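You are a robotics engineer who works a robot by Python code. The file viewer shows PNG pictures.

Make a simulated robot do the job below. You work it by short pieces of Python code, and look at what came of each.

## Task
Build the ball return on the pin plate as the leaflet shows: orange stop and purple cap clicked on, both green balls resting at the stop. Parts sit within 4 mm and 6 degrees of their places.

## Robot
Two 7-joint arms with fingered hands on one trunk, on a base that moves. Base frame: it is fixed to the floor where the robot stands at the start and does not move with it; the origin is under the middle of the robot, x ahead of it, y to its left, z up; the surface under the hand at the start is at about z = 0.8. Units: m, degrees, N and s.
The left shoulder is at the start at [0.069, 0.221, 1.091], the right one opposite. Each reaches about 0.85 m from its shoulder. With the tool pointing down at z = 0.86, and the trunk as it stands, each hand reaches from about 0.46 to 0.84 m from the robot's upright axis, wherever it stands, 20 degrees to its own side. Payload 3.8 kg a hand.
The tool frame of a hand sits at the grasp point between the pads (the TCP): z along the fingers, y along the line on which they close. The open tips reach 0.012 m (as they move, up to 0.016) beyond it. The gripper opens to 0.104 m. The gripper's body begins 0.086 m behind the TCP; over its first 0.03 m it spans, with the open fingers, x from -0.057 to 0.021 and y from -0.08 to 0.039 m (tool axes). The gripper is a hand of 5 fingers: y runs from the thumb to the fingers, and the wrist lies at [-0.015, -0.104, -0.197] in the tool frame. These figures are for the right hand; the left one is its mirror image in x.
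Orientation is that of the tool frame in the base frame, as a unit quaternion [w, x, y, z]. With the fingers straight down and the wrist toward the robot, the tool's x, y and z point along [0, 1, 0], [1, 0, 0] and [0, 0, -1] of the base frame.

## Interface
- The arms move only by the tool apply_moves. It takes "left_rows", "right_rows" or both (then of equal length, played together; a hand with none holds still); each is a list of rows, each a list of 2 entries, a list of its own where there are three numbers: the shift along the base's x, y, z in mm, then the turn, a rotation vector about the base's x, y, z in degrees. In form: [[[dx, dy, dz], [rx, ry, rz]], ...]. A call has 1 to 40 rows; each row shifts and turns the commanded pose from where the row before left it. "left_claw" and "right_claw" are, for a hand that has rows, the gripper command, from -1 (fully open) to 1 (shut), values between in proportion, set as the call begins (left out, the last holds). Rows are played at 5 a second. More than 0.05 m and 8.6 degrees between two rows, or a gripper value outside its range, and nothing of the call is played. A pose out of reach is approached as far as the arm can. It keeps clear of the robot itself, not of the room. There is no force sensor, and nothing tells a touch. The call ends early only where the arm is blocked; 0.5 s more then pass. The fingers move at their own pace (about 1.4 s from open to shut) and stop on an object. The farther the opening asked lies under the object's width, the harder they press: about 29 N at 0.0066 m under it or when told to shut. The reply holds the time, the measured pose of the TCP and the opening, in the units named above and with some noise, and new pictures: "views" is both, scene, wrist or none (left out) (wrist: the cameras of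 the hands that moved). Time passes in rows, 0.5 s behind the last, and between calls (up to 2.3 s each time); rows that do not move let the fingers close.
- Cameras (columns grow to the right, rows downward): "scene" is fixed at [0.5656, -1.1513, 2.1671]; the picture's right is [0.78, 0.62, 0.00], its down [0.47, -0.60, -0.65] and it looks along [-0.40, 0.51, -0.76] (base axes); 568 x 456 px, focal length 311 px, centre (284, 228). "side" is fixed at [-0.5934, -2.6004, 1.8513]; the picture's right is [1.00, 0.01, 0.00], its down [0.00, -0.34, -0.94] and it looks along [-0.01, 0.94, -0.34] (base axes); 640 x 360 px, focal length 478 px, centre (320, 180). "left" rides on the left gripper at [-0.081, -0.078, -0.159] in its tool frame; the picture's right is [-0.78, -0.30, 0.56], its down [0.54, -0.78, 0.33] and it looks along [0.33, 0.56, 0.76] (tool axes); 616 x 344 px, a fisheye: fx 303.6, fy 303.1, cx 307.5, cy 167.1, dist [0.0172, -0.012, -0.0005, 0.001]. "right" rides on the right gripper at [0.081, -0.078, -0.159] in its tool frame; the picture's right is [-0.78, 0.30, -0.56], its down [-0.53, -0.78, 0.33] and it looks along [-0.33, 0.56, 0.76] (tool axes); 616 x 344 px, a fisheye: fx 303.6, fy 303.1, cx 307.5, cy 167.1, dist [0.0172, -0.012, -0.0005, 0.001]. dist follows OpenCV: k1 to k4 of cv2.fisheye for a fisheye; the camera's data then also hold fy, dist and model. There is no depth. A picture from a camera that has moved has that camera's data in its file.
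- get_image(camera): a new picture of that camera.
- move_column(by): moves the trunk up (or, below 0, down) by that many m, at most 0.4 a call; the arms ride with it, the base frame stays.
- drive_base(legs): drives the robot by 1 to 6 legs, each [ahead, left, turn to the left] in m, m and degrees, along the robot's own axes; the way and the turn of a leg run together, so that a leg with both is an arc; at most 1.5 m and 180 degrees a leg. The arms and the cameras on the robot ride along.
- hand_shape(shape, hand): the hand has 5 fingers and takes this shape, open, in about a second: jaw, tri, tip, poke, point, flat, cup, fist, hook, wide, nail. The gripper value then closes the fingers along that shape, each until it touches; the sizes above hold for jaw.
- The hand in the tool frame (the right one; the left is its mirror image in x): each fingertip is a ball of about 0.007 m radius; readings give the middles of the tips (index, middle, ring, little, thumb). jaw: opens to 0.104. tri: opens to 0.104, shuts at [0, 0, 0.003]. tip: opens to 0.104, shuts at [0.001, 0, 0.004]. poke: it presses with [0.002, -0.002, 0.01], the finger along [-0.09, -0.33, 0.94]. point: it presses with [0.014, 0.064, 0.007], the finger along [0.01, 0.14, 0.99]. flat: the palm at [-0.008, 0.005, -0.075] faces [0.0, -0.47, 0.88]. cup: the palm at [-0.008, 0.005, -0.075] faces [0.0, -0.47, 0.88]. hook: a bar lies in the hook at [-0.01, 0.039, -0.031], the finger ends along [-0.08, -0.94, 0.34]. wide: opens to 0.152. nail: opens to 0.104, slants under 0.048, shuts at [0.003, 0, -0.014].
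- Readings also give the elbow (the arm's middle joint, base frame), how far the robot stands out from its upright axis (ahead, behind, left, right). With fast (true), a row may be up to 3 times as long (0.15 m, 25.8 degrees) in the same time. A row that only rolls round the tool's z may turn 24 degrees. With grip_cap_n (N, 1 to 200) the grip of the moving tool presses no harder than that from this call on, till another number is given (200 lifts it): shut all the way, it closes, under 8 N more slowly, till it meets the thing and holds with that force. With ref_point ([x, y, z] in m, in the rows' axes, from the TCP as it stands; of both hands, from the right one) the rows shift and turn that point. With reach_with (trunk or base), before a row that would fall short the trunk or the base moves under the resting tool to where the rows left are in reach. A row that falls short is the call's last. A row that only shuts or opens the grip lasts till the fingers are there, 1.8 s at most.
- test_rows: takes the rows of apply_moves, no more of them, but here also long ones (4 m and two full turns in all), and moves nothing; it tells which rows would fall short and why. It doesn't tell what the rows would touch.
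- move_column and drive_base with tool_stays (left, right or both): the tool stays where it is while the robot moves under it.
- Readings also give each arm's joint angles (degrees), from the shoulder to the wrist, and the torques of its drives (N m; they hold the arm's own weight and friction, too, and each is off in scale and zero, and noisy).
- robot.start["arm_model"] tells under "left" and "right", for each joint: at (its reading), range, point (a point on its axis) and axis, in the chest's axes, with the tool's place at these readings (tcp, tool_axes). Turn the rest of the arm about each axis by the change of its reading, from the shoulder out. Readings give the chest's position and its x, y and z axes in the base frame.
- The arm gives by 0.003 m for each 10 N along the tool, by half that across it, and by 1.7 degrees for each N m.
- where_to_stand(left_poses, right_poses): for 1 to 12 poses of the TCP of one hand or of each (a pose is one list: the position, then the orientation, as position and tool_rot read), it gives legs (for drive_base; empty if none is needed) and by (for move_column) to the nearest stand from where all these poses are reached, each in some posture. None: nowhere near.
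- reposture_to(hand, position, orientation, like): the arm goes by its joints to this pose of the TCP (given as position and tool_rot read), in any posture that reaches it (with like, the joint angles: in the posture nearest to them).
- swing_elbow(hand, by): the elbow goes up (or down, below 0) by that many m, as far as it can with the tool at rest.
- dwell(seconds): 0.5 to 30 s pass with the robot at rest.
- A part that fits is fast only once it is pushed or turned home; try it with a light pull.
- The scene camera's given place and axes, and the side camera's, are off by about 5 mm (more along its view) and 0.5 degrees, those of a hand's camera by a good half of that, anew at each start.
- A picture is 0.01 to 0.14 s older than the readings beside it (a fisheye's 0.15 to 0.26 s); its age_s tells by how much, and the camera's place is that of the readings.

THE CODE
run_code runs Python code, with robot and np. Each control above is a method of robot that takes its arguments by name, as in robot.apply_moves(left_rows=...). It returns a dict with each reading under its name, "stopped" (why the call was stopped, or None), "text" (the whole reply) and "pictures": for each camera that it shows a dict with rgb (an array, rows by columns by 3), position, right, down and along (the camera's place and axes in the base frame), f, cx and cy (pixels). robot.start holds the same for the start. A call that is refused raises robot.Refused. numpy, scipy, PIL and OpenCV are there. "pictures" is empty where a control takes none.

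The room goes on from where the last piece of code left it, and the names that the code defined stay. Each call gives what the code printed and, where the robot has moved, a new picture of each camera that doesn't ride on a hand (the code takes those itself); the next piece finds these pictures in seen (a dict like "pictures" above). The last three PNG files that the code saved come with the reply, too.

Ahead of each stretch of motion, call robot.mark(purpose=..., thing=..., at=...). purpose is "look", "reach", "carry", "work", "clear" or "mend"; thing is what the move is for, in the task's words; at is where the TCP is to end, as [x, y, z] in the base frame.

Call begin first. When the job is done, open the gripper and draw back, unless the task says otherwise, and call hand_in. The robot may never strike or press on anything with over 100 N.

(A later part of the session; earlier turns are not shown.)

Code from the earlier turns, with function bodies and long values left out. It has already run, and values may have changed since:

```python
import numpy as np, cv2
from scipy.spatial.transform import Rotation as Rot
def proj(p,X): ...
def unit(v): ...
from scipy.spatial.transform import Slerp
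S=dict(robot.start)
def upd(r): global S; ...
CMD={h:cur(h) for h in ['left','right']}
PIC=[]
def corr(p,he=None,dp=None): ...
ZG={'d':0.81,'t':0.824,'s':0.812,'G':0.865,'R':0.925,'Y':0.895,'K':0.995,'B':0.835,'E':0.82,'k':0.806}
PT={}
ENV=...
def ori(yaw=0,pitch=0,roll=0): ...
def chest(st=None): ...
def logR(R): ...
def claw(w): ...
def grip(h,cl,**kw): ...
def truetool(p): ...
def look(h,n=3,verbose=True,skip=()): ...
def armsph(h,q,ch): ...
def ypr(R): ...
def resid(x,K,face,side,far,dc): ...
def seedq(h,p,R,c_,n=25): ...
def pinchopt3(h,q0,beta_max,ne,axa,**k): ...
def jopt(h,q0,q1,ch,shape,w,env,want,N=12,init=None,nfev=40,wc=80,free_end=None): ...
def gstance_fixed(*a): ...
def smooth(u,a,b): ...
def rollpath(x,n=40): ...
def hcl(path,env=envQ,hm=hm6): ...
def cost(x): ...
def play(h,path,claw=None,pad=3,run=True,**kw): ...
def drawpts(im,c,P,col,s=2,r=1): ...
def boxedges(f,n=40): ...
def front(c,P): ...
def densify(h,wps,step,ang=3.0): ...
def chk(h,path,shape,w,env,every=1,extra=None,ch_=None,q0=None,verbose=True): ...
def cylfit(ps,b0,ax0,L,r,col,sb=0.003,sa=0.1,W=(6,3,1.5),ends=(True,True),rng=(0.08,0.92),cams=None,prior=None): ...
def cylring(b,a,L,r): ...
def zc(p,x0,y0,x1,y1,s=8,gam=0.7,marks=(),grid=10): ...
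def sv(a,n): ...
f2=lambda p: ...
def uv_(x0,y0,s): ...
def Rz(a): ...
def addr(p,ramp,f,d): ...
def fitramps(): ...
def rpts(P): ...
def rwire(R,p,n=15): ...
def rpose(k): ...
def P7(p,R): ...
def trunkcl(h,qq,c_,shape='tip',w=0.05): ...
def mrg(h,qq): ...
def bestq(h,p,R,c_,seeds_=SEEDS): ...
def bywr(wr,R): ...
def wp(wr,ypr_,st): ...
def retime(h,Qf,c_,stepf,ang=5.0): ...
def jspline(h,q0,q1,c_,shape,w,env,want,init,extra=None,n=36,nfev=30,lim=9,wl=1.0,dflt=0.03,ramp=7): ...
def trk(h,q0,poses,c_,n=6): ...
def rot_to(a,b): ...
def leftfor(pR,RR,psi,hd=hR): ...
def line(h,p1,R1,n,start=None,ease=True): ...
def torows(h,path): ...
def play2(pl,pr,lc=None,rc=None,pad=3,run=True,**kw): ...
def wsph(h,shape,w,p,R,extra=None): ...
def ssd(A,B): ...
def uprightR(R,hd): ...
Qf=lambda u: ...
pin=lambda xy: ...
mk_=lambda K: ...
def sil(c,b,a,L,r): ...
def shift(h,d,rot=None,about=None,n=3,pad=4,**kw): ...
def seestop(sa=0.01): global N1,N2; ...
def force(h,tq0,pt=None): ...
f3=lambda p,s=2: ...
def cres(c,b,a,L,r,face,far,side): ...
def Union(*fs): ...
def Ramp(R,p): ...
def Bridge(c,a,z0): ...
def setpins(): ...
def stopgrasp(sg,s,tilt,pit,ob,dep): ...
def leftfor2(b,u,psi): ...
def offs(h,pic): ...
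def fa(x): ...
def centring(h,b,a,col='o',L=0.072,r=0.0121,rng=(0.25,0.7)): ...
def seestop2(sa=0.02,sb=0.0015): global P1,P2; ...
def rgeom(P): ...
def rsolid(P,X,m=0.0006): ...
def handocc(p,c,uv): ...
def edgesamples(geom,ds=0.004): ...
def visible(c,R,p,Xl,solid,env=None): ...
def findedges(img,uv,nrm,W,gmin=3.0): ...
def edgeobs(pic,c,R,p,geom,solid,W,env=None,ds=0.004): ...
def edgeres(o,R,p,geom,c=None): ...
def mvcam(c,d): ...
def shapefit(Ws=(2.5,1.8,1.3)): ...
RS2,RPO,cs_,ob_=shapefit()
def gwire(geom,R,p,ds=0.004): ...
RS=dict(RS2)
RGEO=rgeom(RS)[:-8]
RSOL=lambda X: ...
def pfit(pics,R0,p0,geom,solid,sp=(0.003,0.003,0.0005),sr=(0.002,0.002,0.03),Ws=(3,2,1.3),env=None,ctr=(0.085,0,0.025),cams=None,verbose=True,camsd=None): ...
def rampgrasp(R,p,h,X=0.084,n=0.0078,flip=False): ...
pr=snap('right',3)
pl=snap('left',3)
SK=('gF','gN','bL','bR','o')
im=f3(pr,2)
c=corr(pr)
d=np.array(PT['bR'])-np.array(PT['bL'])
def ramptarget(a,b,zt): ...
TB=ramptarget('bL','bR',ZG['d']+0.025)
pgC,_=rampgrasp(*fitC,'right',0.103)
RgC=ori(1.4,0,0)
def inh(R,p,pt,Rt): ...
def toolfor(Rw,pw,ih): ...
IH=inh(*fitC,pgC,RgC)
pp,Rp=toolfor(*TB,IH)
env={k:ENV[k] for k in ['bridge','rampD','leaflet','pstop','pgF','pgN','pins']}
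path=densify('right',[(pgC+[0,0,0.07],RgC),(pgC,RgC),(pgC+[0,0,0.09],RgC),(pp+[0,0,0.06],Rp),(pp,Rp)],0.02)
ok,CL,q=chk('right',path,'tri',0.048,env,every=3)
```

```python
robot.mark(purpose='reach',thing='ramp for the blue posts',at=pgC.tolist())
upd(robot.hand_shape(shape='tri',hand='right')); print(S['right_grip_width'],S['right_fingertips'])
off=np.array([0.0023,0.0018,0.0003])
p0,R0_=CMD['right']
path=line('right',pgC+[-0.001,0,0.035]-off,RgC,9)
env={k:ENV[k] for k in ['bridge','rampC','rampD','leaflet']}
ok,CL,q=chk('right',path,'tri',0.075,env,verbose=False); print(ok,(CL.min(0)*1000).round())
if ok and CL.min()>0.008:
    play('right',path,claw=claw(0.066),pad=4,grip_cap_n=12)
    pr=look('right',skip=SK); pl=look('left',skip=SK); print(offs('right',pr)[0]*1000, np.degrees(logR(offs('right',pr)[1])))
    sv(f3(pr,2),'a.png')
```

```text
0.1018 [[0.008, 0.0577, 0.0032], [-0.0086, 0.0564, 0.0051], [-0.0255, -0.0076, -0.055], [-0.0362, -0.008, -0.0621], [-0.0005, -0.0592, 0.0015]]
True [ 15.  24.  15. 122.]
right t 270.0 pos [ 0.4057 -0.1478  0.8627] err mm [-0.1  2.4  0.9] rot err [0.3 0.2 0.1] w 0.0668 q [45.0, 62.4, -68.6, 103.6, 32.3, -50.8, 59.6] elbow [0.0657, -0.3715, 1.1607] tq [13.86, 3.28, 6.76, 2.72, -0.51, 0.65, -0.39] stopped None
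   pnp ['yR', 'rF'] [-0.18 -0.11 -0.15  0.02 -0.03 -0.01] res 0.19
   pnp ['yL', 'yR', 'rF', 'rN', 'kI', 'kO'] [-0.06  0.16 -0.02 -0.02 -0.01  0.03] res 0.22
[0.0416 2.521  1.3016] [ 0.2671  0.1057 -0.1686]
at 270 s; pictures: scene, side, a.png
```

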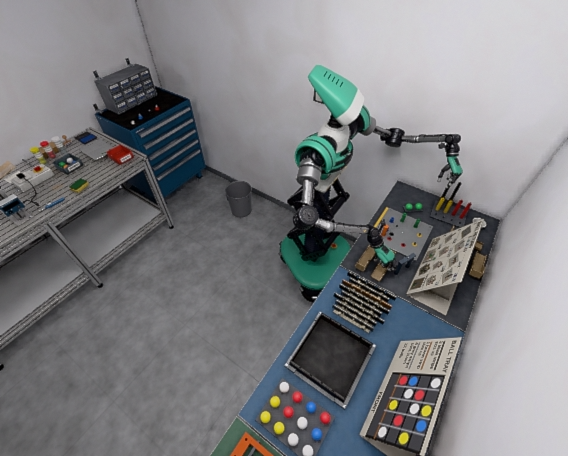

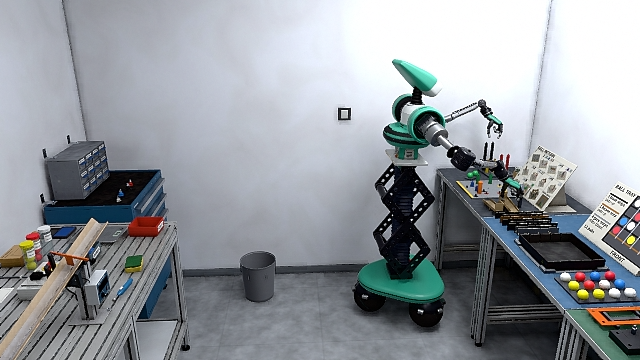

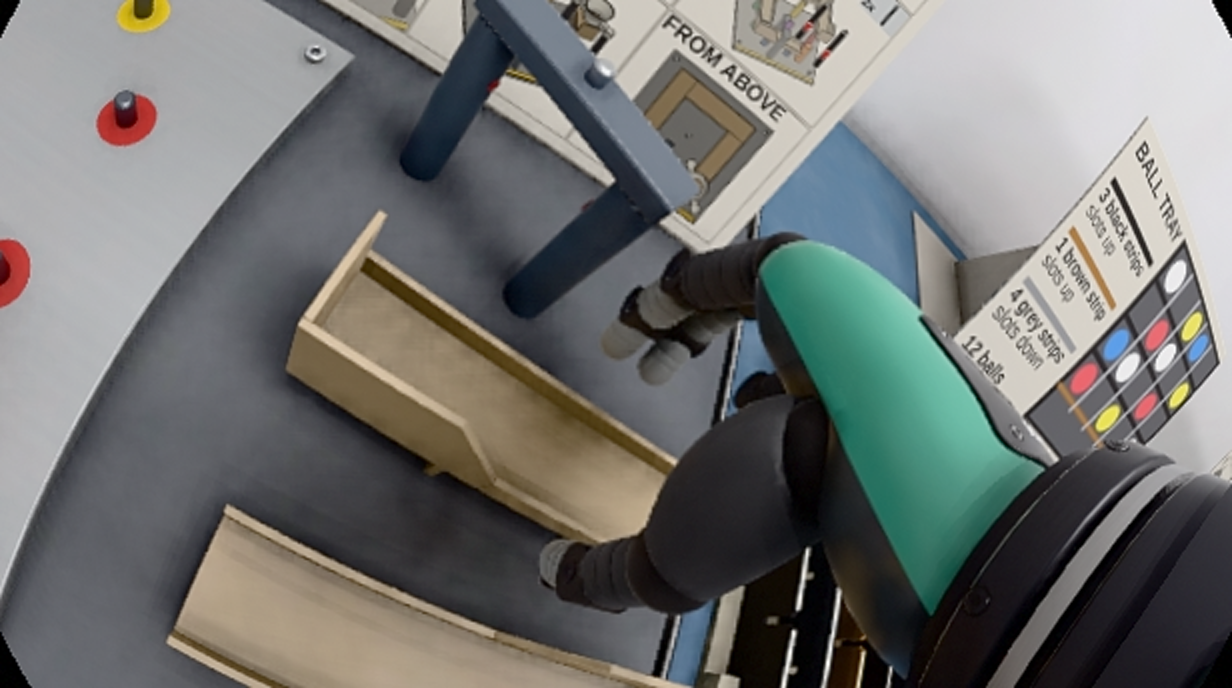

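```python
R_,p_,ob=pfit([pr],*fitC,RGEO,RSOL,env=[ENV['rampD'],ENV['bridge']])
print(S['right_fingertips'])
sv(zc(pr,190,0,370,170,6),'a.png')
sv(zc(pl,450,20,560,130,8),'b.png')
for i,p in enumerate(PIC):
    if i>len(PIC)-8 or p.get('tag'): print(i,p['hand'],p['t'],p['tcp'].round(3),p.get('tag'))
```

```text
fit n [201] rms 0.22 d mm [-0.3 -0.1  0.2] deg [ 0.02 -0.1  -0.14] sd [0.2 0.1 0.3] [0.11 0.1  0.09] []
[[0.0094, 0.0399, 0.004], [-0.0094, 0.0394, 0.0028], [-0.0255, -0.0076, -0.055], [-0.0362, -0.008, -0.0621], [0.0, -0.0414, 0.0036]]
104 left 262.3 [0.31  0.072 0.874] 
105 right 262.3 [ 0.346 -0.123  0.966] 
106 right 266.3 [ 0.347 -0.123  0.965] 
107 right 266.3 [ 0.347 -0.123  0.965] 
108 left 266.3 [0.449 0.333 1.091] 
109 right 270.0 [ 0.406 -0.148  0.863] 
110 left 270.0 [0.448 0.333 1.091]
at 270 s; pictures: a.png, b.png
```

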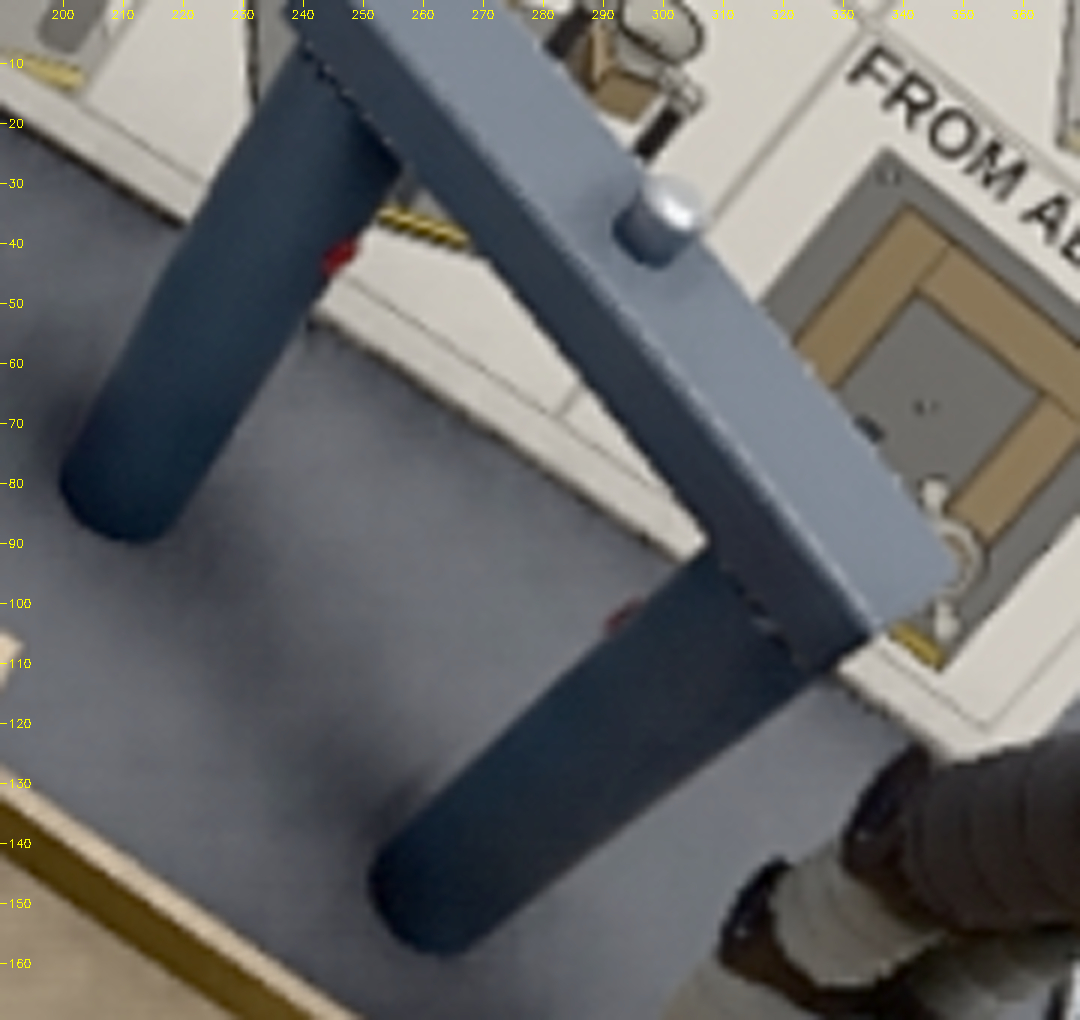

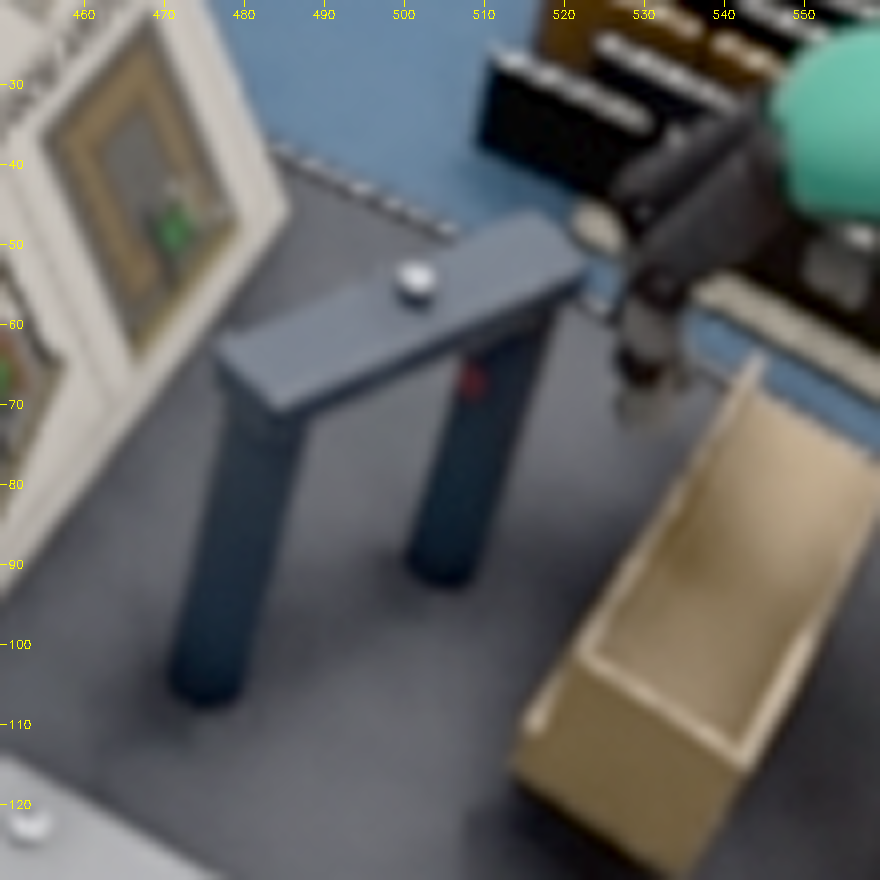

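```python
fitC=(R_,p_)
pgC,_=rampgrasp(*fitC,'right',0.103)
off=offs('right',pr)[0]; tgt=pgC+np.array([0.0007,0,0])-off
path=line('right',tgt,RgC,5)
play('right',path,pad=2)
tq0=np.array(S['right_joint torques'])
pr=look('right',skip=SK); R1_,p1_,ob=pfit([pr],*fitC,RGEO,RSOL,env=[ENV['rampD'],ENV['bridge']])
pT,RT=truetool(pr)[:2]; print('tcp in ramp frame',(R1_.T@(pT-p1_)*1000).round(1))
if abs((R1_.T@(pT-p1_))[1]+0.0007)<0.002:
    grip('right',claw(0.03),grip_cap_n=12)
    pr=look('right',skip=SK); R2_,p2_,ob=pfit([pr],R1_,p1_,RGEO,RSOL,sr=(0.03,0.03,0.03),env=[ENV['rampD'],ENV['bridge']])
im=f3(pr,2); sv(im,'a.png')
```

```text
right t 271.5 pos [ 0.4101 -0.1498  0.8268] err mm [0.6 1.2 0.8] rot err [0.3 0.2 0.1] w 0.0668 q [42.6, 59.0, -69.4, 97.6, 29.1, -46.8, 60.1] elbow [0.0644, -0.3576, 1.1445] tq [14.36, 3.39, 6.77, 2.67, -0.59, 0.65, -0.22] stopped None
   pnp ['rF'] [ 0.11  0.06  0.17 -0.01  0.02 -0.  ] res 0.13
  fit n [183] rms 0.24 d mm [ 0.3  0.3 -0.3] deg [ 0.   -0.19  0.03] sd [0.1 0.1 0.2] [0.11 0.1  0.09] []
tcp in ramp frame [104.7   1.6  26.6]
at 272 s; pictures: scene, side, a.png
```

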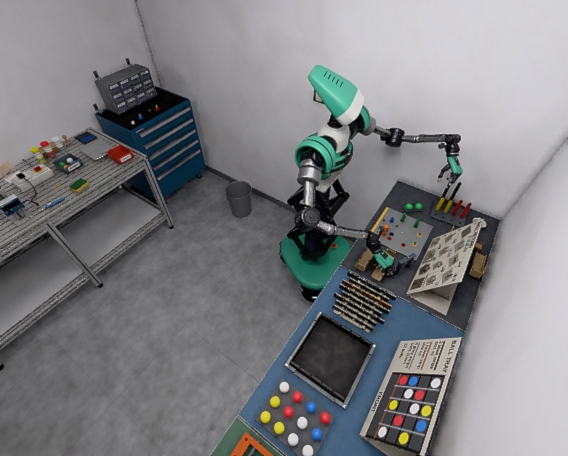

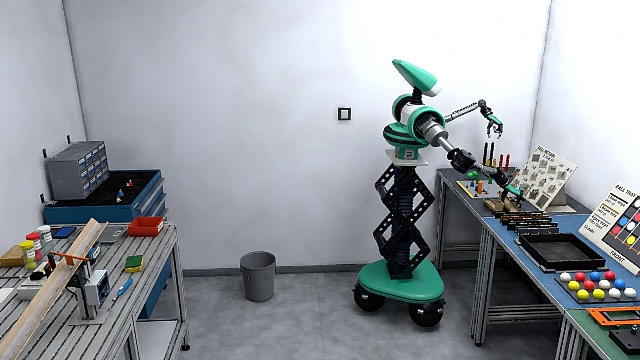

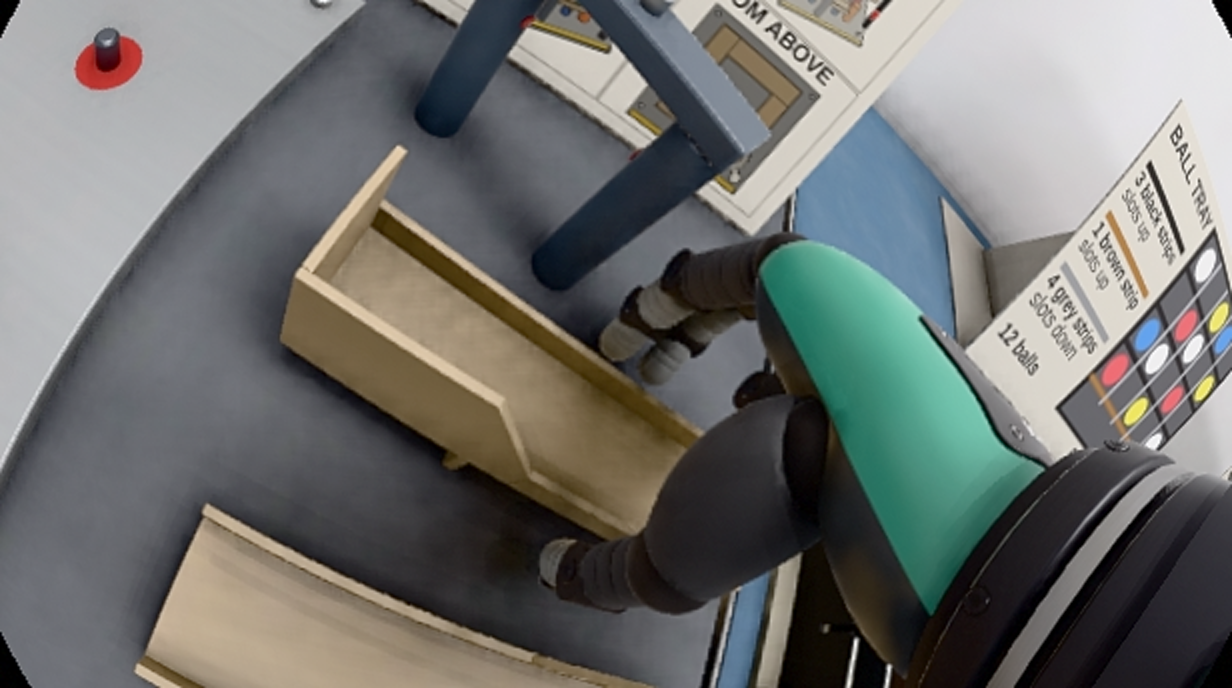

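```python
grip('right',claw(0.03),grip_cap_n=12)
pr=look('right',skip=SK); R2_,p2_,ob=pfit([pr],R1_,p1_,RGEO,RSOL,sr=(0.03,0.03,0.03),sp=(0.003,0.003,0.002),env=[ENV['rampD'],ENV['bridge']])
pT,RT=truetool(pr)[:2]; print('tcp in ramp frame',(R2_.T@(pT-p2_)*1000).round(1))
IH=inh(R2_,p2_,pT,RT)
sv(f3(pr,2),'a.png')
```

```text
grip 0.041 [[0.0094, 0.0265, 0.0036], [-0.0087, 0.0266, 0.0035], [-0.0253, -0.0062, -0.0644], [-0.0366, -0.0062, -0.0693], [-0.0002, -0.0304, 0.0031]] None
   pnp ['rF'] [ 0.04  0.17  0.16 -0.02  0.02 -0.01] res 0.15
  fit n [174] rms 0.25 d mm [-0.7 -0.3  0.5] deg [-0.16  0.06  0.19] sd [0.2 0.2 0.3] [0.27 0.1  0.14] []
tcp in ramp frame [104.4   2.3  26.2]
at 274 s; pictures: scene, side, a.png
```

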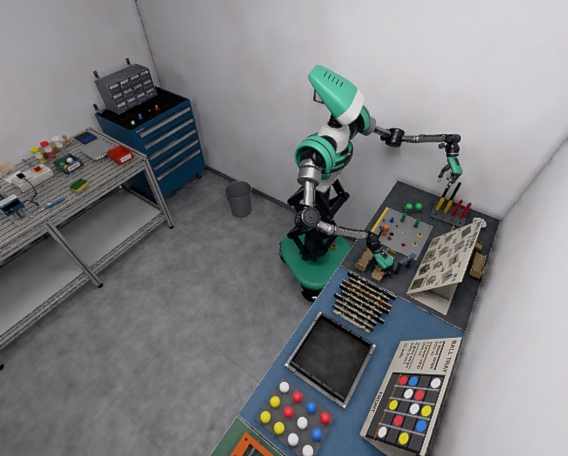

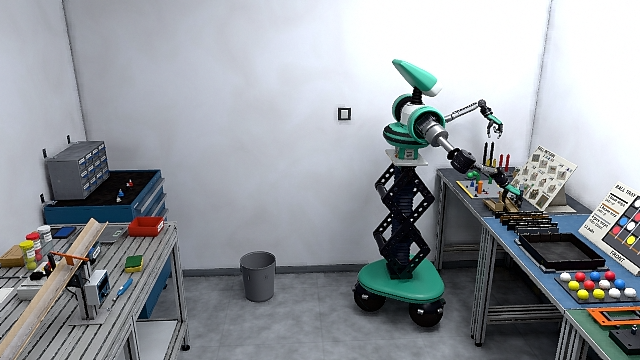

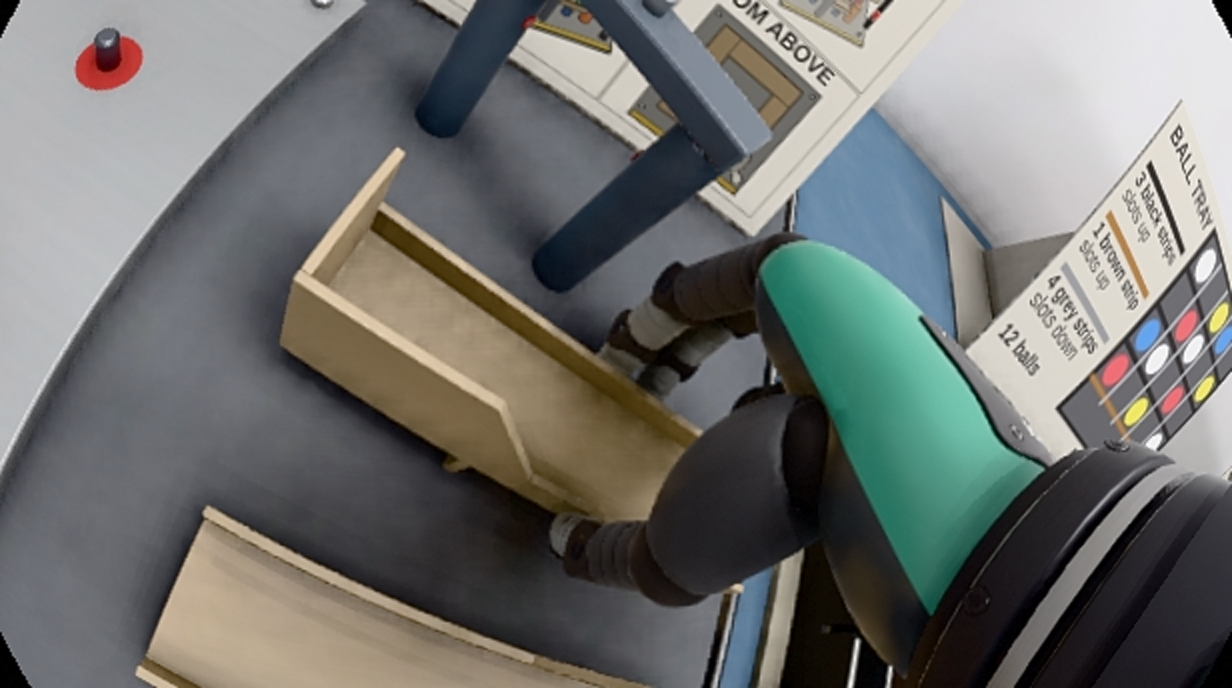

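```python
c=corr(pr); T=np.array(S['right_fingertips']); TW=T@RT.T+pT
print('tips in ramp frame',((TW-p2_)@R2_*1000).round(1)[[0,1,4]])
def sphring(c,P,r):
    d=unit(P-c['position']); a=unit(np.cross(d,[0,0,1.])); b=np.cross(d,a); t=np.linspace(0,6.28,30)[:,None]
    return proj(c,P+r*(np.cos(t)*a+np.sin(t)*b))
mk=[(sphring(c,TW[i],0.007),(0,255,0)) for i in (0,1,4)]+[(proj(c,gwire(RGEO,R2_,p2_)),(255,0,0))]
sv(zc(pr,240,140,380,310,6,marks=mk),'a.png')
```

```text
tips in ramp frame [[ 95.1  28.8  22.5]
 [113.2  28.8  22.5]
 [104.5 -28.1  23.2]]
at 274 s; pictures: a.png
```

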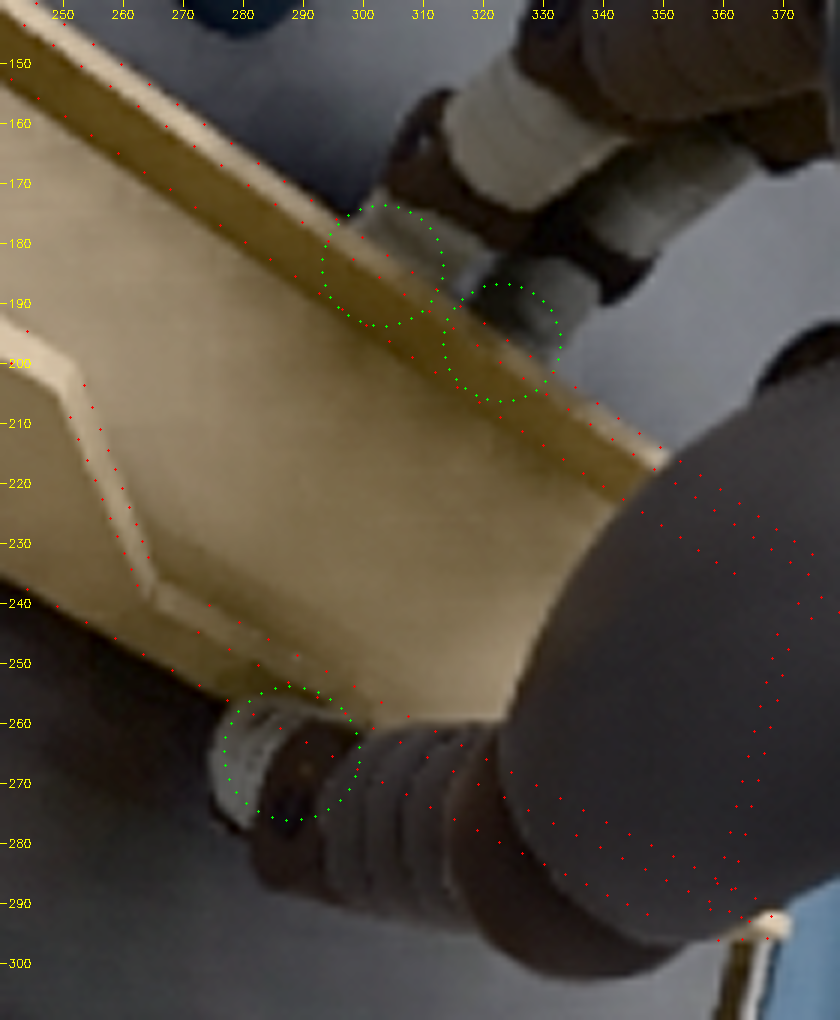

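```python
def rampsph(ih):
    o=[]
    for X in np.arange(0.004,0.172,0.0083):
        z=RS['zb']-X*RS['sg']
        for Y in (-0.020,-0.007,0.007,0.020): o.append([X,Y,z+0.004,0.0045])
        for Y in (-0.021,0.021): o.append([X,Y,z+0.012,0.0035])
        if X<0.07:
            for zz in (0.045,0.054,0.063): o.append([X,-0.0215,zz if X<0.056 else 0.045,0.004])
    for Y in np.arange(-0.02,0.021,0.008):
        for zz in (0.045,0.054,0.063): o.append([0.002,Y,zz,0.004])
        for X in (RS['xh'],RS['xl']): o.append([X,Y,0.004,0.004])
    o=np.array(o); return np.c_[o[:,:3]@ih[0].T+ih[1],o[:,3]]
from scipy.interpolate import CubicSpline, PchipInterpolator
def flow(h,wps,n,start=None):
    """smooth path through waypoints (p,R), eased, n rows"""
    W=[start or CMD[h]]+list(wps); P=np.array([w[0] for w in W]); Rs=Rot.from_matrix([w[1] for w in W])
    dd=np.linalg.norm(np.diff(P,axis=0),axis=1)+0.15*np.array([np.linalg.norm(logR(W[i+1][1]@W[i][1].T)) for i in range(len(W)-1)])+1e-5
    s=np.r_[0,np.cumsum(dd)]/dd.sum(); f=PchipInterpolator(s,P); sl=Slerp(s,Rs)
    u=np.arange(1,n+1)/n; u=np.minimum(1,0.3*u+0.7*u*u*(3-2*u))
    return [(f(k),sl(min(k,s[-1])).as_matrix()) for k in u]
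def rowmax(h,path,start=None):
    W=[start or CMD[h]]+list(path)
    return max(np.linalg.norm(W[i+1][0]-W[i][0]) for i in range(len(path))).round(4),max(np.degrees(np.linalg.norm(logR(W[i+1][1]@W[i][1].T))) for i in range(len(path))).round(1)
pp,Rp=toolfor(*TB,IH); off,offR=offs('right',pr); Rpc=offR.T@Rp
p0,R0_=CMD['right']
path=flow('right',[(p0+[-0.003,0.0,0.05],R0_),(p0+[-0.02,0.04,0.095],R0_),(pp+[0.012,-0.03,0.068],Rpc),(pp+[0,0.002,0.042]-[0,0.002,0.001],Rpc)],24)
print(rowmax('right',path))
env={k:ENV[k] for k in ['bridge','rampD','leaflet','pstop','pgF','pgN','pbL','pbR','pins']}
ok,CL,q=chk('right',path,'tri',0.048,env,every=3,extra=rampsph(IH))
print(ok,dict(zip(env,(CL.min(0)*1000).round())))
qL=np.array(S['left_joint angles']); AL=np.vstack([armsph('left',qL,chest()),wsph('left','tip',0.036,*CMD['left'])])
print('hand-hand',ssd(AL,np.vstack([armsph('right',q,chest()),wsph('right','tri',0.048,*path[-1])])))
```

```text
(np.float64(0.0241), np.float64(0.2))
0 True [ 43.  60. -69.  99.  29. -48.  60.] [ 0.4094 -0.151   0.8334] {'bridge': 19, 'rampD': 24}
3 True [ 45.  63. -68. 104.  33. -51.  59.] [ 0.4072 -0.151   0.8689] {'bridge': 17}
6 True [ 48.  64. -66. 112.  35. -59.  60.] [ 0.3949 -0.1253  0.9148] {'bridge': 29}
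9 True [ 49.  59. -67. 116.  31. -67.  65.] [ 0.3764 -0.0725  0.9239] {}
12 True [ 50.  49. -69. 118.  26. -76.  70.] [ 0.3568 -0.0058  0.9268] {}
15 True [ 51.  37. -72. 116.  22. -84.  73.] [0.3377 0.0615 0.9282] {'pstop': 25}
18 True [ 52.  28. -75. 112.  19. -89.  76.] [0.3212 0.1145 0.9287] {'pstop': 22}
21 True [ 51.  22. -77. 109.  17. -90.  78.] [0.3093 0.1465 0.9149] {'pstop': 19}
23 True [ 50.  20. -78. 106.  15. -89.  79.] [0.3047 0.1574 0.9017] {'pstop': 9}
True {'bridge': np.float64(17.0), 'rampD': np.float64(24.0), 'leaflet': np.float64(117.0), 'pstop': np.float64(9.0), 'pgF': np.float64(104.0), 'pgN': np.float64(33.0), 'pbL': np.float64(31.0), 'pbR': np.float64(31.0), 'pins': np.float64(57.0)}
hand-hand 0.18239226523040056
at 274 s; pictures: none, as the robot has not moved
```

```python
robot.mark(purpose='carry',thing='ramp onto the blue posts',at=pp.tolist())
play('right',path,pad=4)
def measure(h,ih,oh,env,skip,sr=(0.03,0.03,0.03),geom=None,solid=None,ctr=(0.085,0,0.025),camsd=0.001,Ws=(4,2.5,1.5)):
    geom=RGEO if geom is None else geom; solid=solid or RSOL
    a=look(h,skip=skip); ps=[a]
    if oh: ps.append(look(oh,skip=skip))
    pT,RT=truetool(a)[:2]
    R_,p_,ob=pfit(ps,RT@ih[0],pT+RT@ih[1],geom,solid,sp=(0.003,)*3,sr=sr,Ws=Ws,env=env,camsd=camsd if oh else None,ctr=ctr)
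    return R_,p_,ps,pT,RT
def sockerr(R_,p_,T,xs=None):
    xs=xs or (RS['xh'],RS['xl'])
    e=[(p_+R_@[x,0,0])-(T[1]+T[0]@[x,0,0]) for x in xs]
    print('  socket errors mm',[(k*1000).round(1).tolist() for k in e],'rot deg (base)',np.degrees(logR(R_@T[0].T)).round(2)); return e
R_,p_,ps,pT,RT=measure('right',IH,'left',[ENV['pstop'],ENV['pgN']],SK)
sockerr(R_,p_,TB)
for p,nm in zip(ps,'ab'):
    im=f3(p,2); drawpts(im,corr(p),gwire(RGEO,R_,p_),(255,0,0)); sv(im,nm+'.png')
```

```text
right t 279.3 pos [0.3029 0.1592 0.9054] err mm [-1.8  1.8  3.7] rot err [0.1 0.2 0.1] w 0.0409 q [51.6, 20.4, -79.3, 106.8, 16.4, -89.0, 79.8] elbow [0.1532, -0.1878, 1.0898] tq [15.44, -3.36, 5.67, 4.46, -0.71, 0.48, -0.27] stopped None
   pnp ['yL', 'rF', 'kO'] [-0.09  0.24  1.25 -0.04 -0.01 -0.02] res 0.6
   pnp ['yL', 'yR', 'rF'] [ 0.    0.13  0.04 -0.03 -0.01  0.02] res 0.19
  fit n [171, 208] rms 0.51 d mm [ 0.   0.5 -1.4] deg [-1.85 -0.32 -0.25] sd [0.2 0.1 0.3] [0.18 0.11 0.09] [ 1.1  0.3 -0.1]
  socket errors mm [[-1.7, 1.8, 41.4], [-1.7, 1.8, 44.2]] rot deg (base) [-1.97 -0.03  0.04]
at 279 s; pictures: scene, side, a.png, b.png
```

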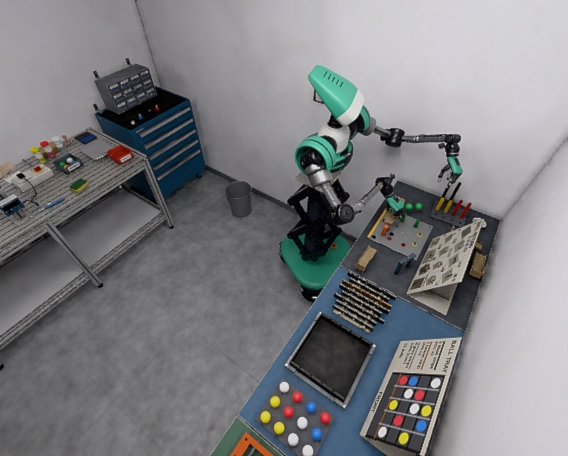

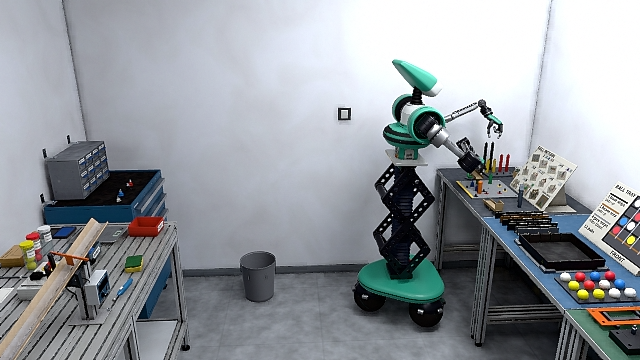

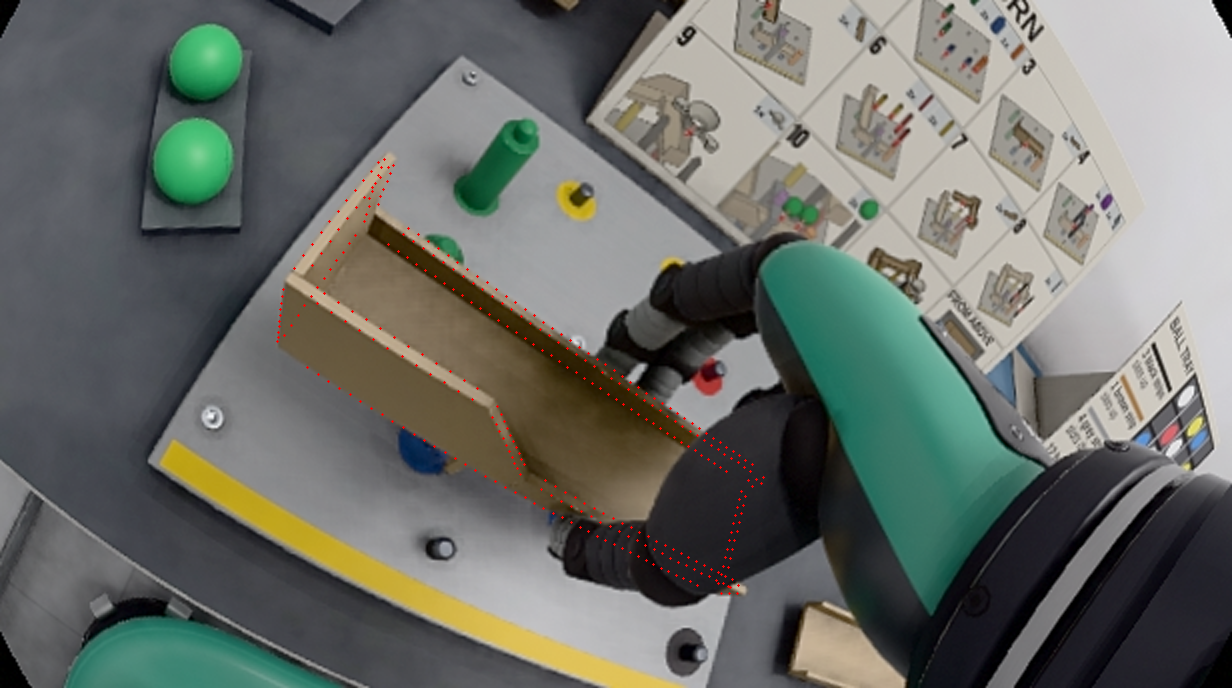

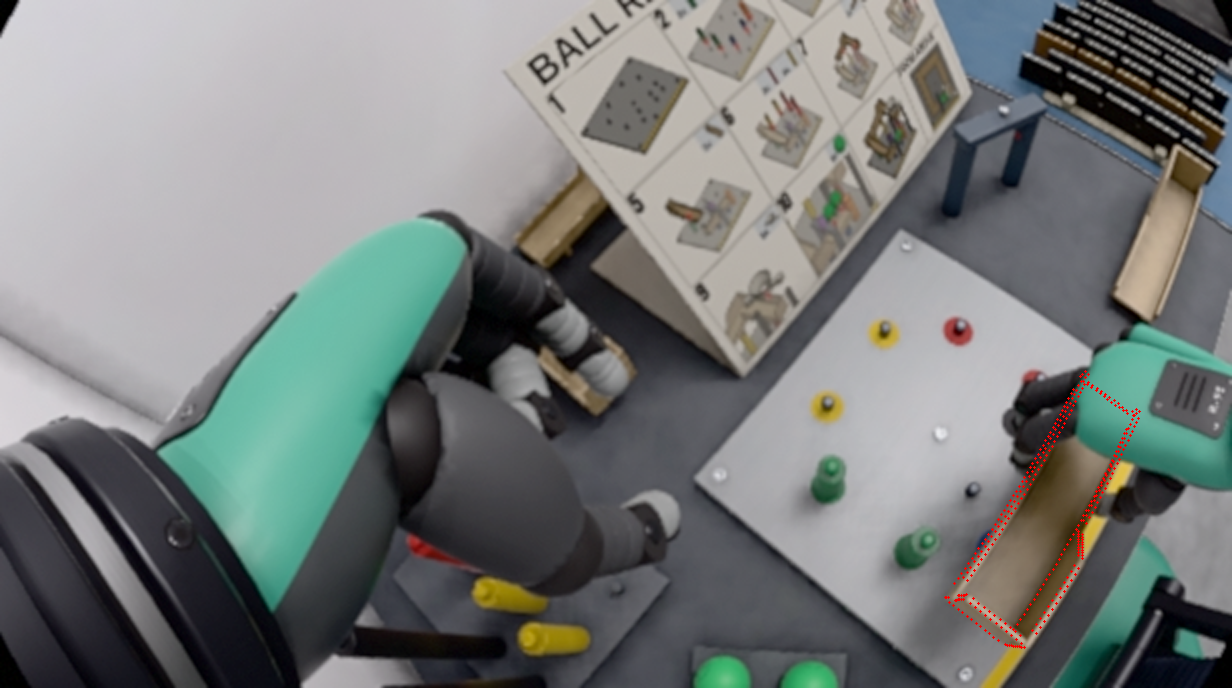

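```python
def correct(h,R_,p_,T,dz,bias=(0,0,0),xm=None):
    """new CMD pose so that part goes from (R_,p_) to target T raised by dz"""
    Q=T[0]@R_.T; p,R=CMD[h]
    return Q@(p-p_)+T[1]+np.array([0,0,dz])+np.array(bias),Q@R
IH=inh(R_,p_,pT,RT)
p1,R1=correct('right',R_,p_,TB,0.0145,bias=(0,0.0008,0))
p0,R0_=CMD['right']
path=flow('right',[(p1+[0,0.0015,0.012],R1),(p1,R1)],7)
play('right',path,pad=4)
R_,p_,ps,pT,RT=measure('right',IH,'left',[ENV['pstop'],ENV['pgN']],SK)
sockerr(R_,p_,TB)
for p,nm in zip(ps,'ab'):
    im=f3(p,2); drawpts(im,corr(p),gwire(RGEO,R_,p_),(255,0,0)); sv(im,nm+'.png')
```

```text
right t 281.6 pos [0.3082 0.1571 0.8761] err mm [1.8 1.6 2.8] rot err [-0.1 -0.1 -0.1] w 0.0409 q [48.9, 21.4, -80.3, 104.1, 13.5, -83.5, 81.2] elbow [0.1428, -0.193, 1.0792] tq [15.12, -3.25, 5.96, 4.1, -0.72, 0.48, -0.29] stopped None
   pnp ['yL', 'rF', 'kO'] [-0.09  0.2   0.77 -0.05 -0.04 -0.11] res 0.52
   pnp ['yL', 'yR', 'rF'] [-0.02  0.16  0.03 -0.03 -0.01  0.02] res 0.18
  fit n [171, 223] rms 0.53 d mm [-0.2 -0.2  0.3] deg [-0.31  0.01 -0.15] sd [0.2 0.1 0.3] [0.18 0.11 0.09] [0.8 0.4 0.3]
  socket errors mm [[2.0, 0.6, 12.9], [1.6, 0.6, 13.6]] rot deg (base) [-0.5  -0.28 -0.33]
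at 282 s; pictures: scene, side, a.png, b.png
```

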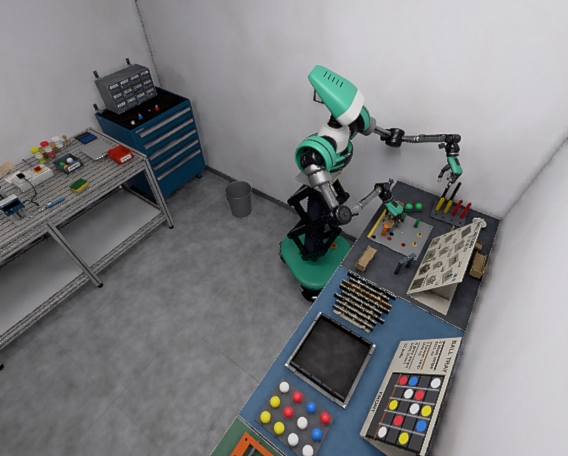

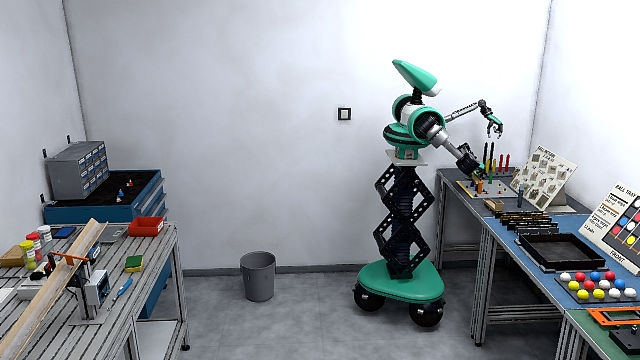

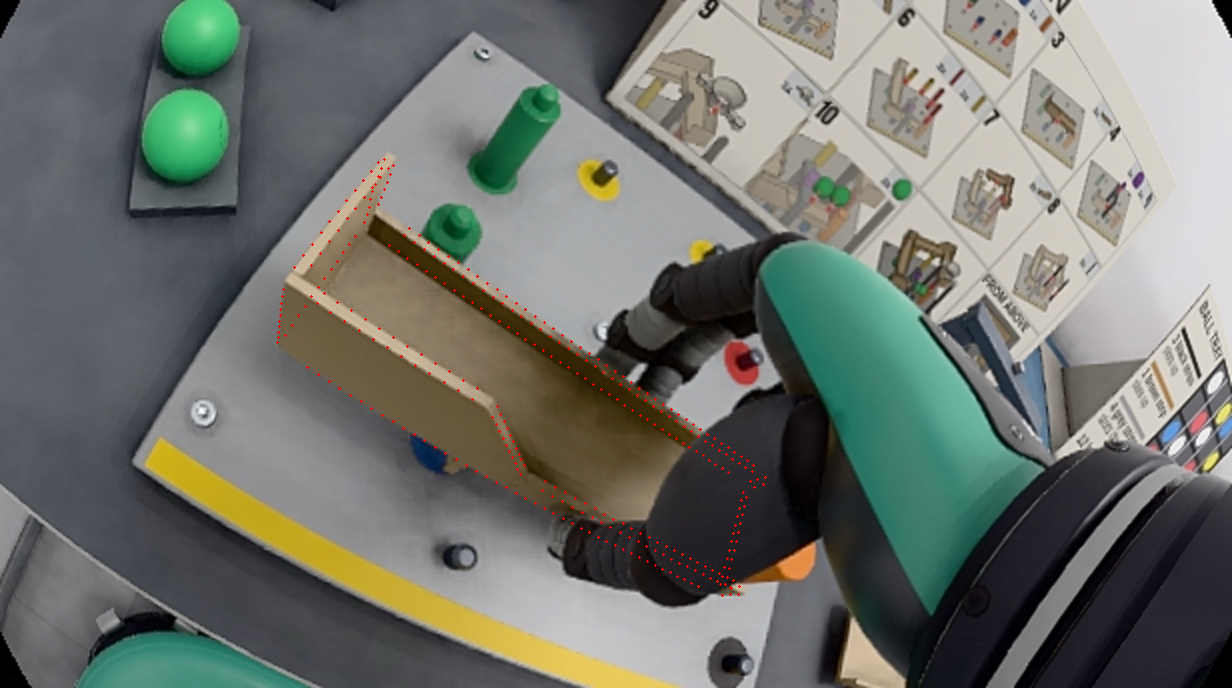

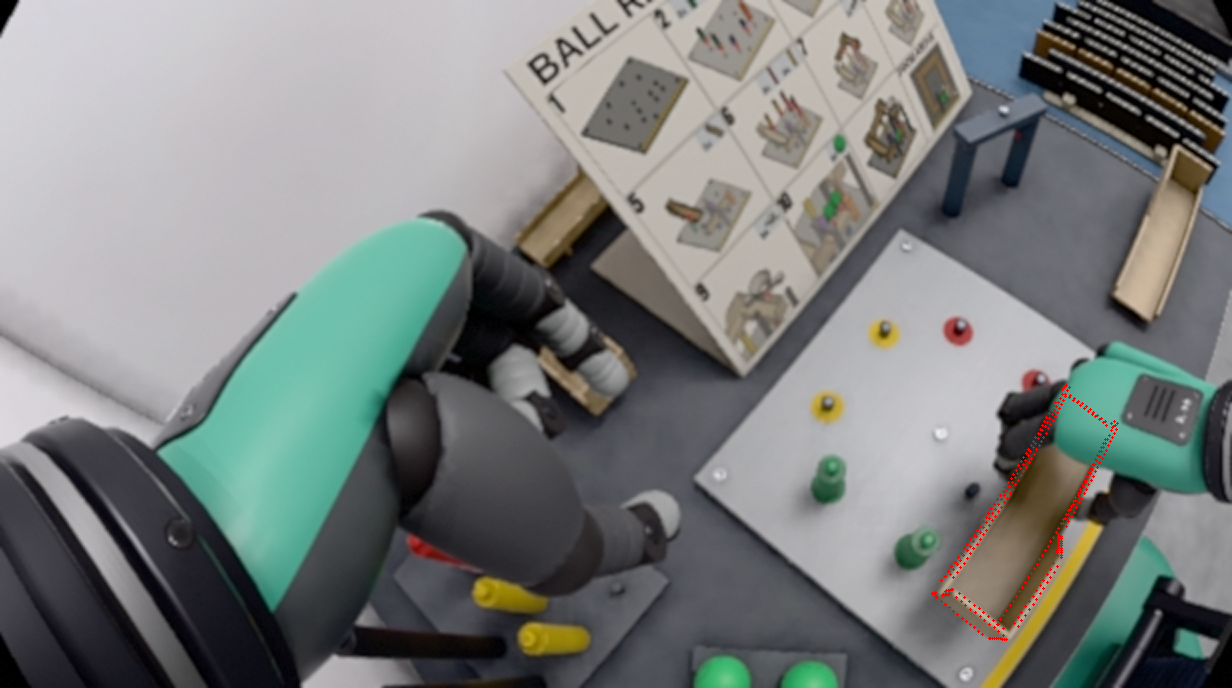

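```python
IH=inh(R_,p_,pT,RT)
p1,R1=correct('right',R_,p_,TB,0.0118,bias=(0,0,0))
play('right',line('right',p1,R1,2,ease=False),pad=3)
tq0=np.array(S['right_joint torques'])
R_,p_,ps,pT,RT=measure('right',IH,'left',[ENV['pstop'],ENV['pgN']],SK)
e=sockerr(R_,p_,TB)
```

```text
right t 282.9 pos [0.3049 0.1559 0.8732] err mm [0.2 1.2 1.3] rot err [0.1 0.3 0.1] w 0.0414 q [48.5, 22.1, -80.0, 104.6, 14.1, -82.5, 80.9] elbow [0.1408, -0.1969, 1.0777] tq [15.66, -3.81, 5.81, 4.57, -0.73, 0.48, -0.32] stopped None
   pnp ['yL', 'rF', 'kO'] [-0.14  0.5   0.15 -0.09 -0.02 -0.01] res 0.35
   pnp ['yL', 'yR', 'rF'] [-0.05  0.15  0.06 -0.03 -0.03  0.02] res 0.24
  fit n [170, 219] rms 0.50 d mm [-0.1 -0.5  0.4] deg [ 0.97 -0.08  0.86] sd [0.2 0.1 0.3] [0.18 0.11 0.08] [ 0.9  0.3 -0. ]
  socket errors mm [[-0.4, -0.6, 12.5], [1.0, -0.5, 11.0]] rot deg (base) [1.09 0.31 1.03]
at 283 s; pictures: scene, side
```

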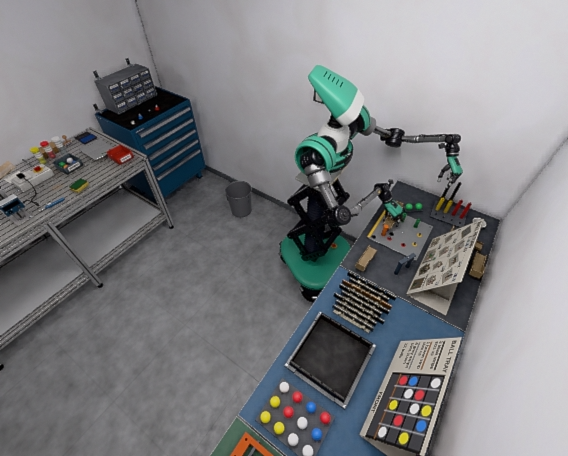

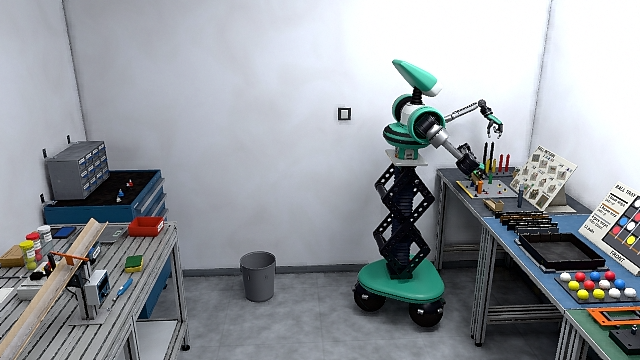

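```python
IH=inh(R_,p_,pT,RT)
shift('right',[-0.0002,0.0005,-0.003],n=2,pad=3)
print('F',force('right',tq0))
R_,p_,ps,pT,RT=measure('right',IH,'left',[ENV['pstop'],ENV['pgN']],SK)
e=sockerr(R_,p_,TB)
c=corr(ps[0]); mk=[(proj(c,gwire(RGEO,R_,p_)),(255,0,0))]
sv(zc(ps[0],170,170,300,290,8,gam=0.5),'a.png')
```

```text
right t 284.0 pos [0.3045 0.1582 0.8708] err mm [-0.   3.   1.9] rot err [0.1 0.3 0.1] w 0.0414 q [48.3, 21.9, -80.2, 104.2, 13.8, -82.3, 81.0] elbow [0.1393, -0.1977, 1.0769] tq [15.25, -3.53, 5.3, 4.43, -0.74, 0.49, -0.35] stopped None
F [-0.2 -0.1  0.8]
   pnp ['yL', 'rF', 'kO'] [ 0.06 -0.05 -0.34 -0.    0.01 -0.07] res 0.28
   pnp ['yL', 'yR', 'rF'] [-0.04  0.13  0.06 -0.02 -0.02  0.02] res 0.23
  fit n [171, 211] rms 0.49 d mm [ 0.2  0.4 -0. ] deg [ 0.17 -0.   -0.51] sd [0.2 0.1 0.3] [0.18 0.11 0.09] [0.9 0.3 0. ]
  socket errors mm [[-0.9, 0.8, 9.2], [-0.2, 0.9, 7.4]] rot deg (base) [1.24 0.25 0.53]
at 284 s; pictures: scene, side, a.png
```

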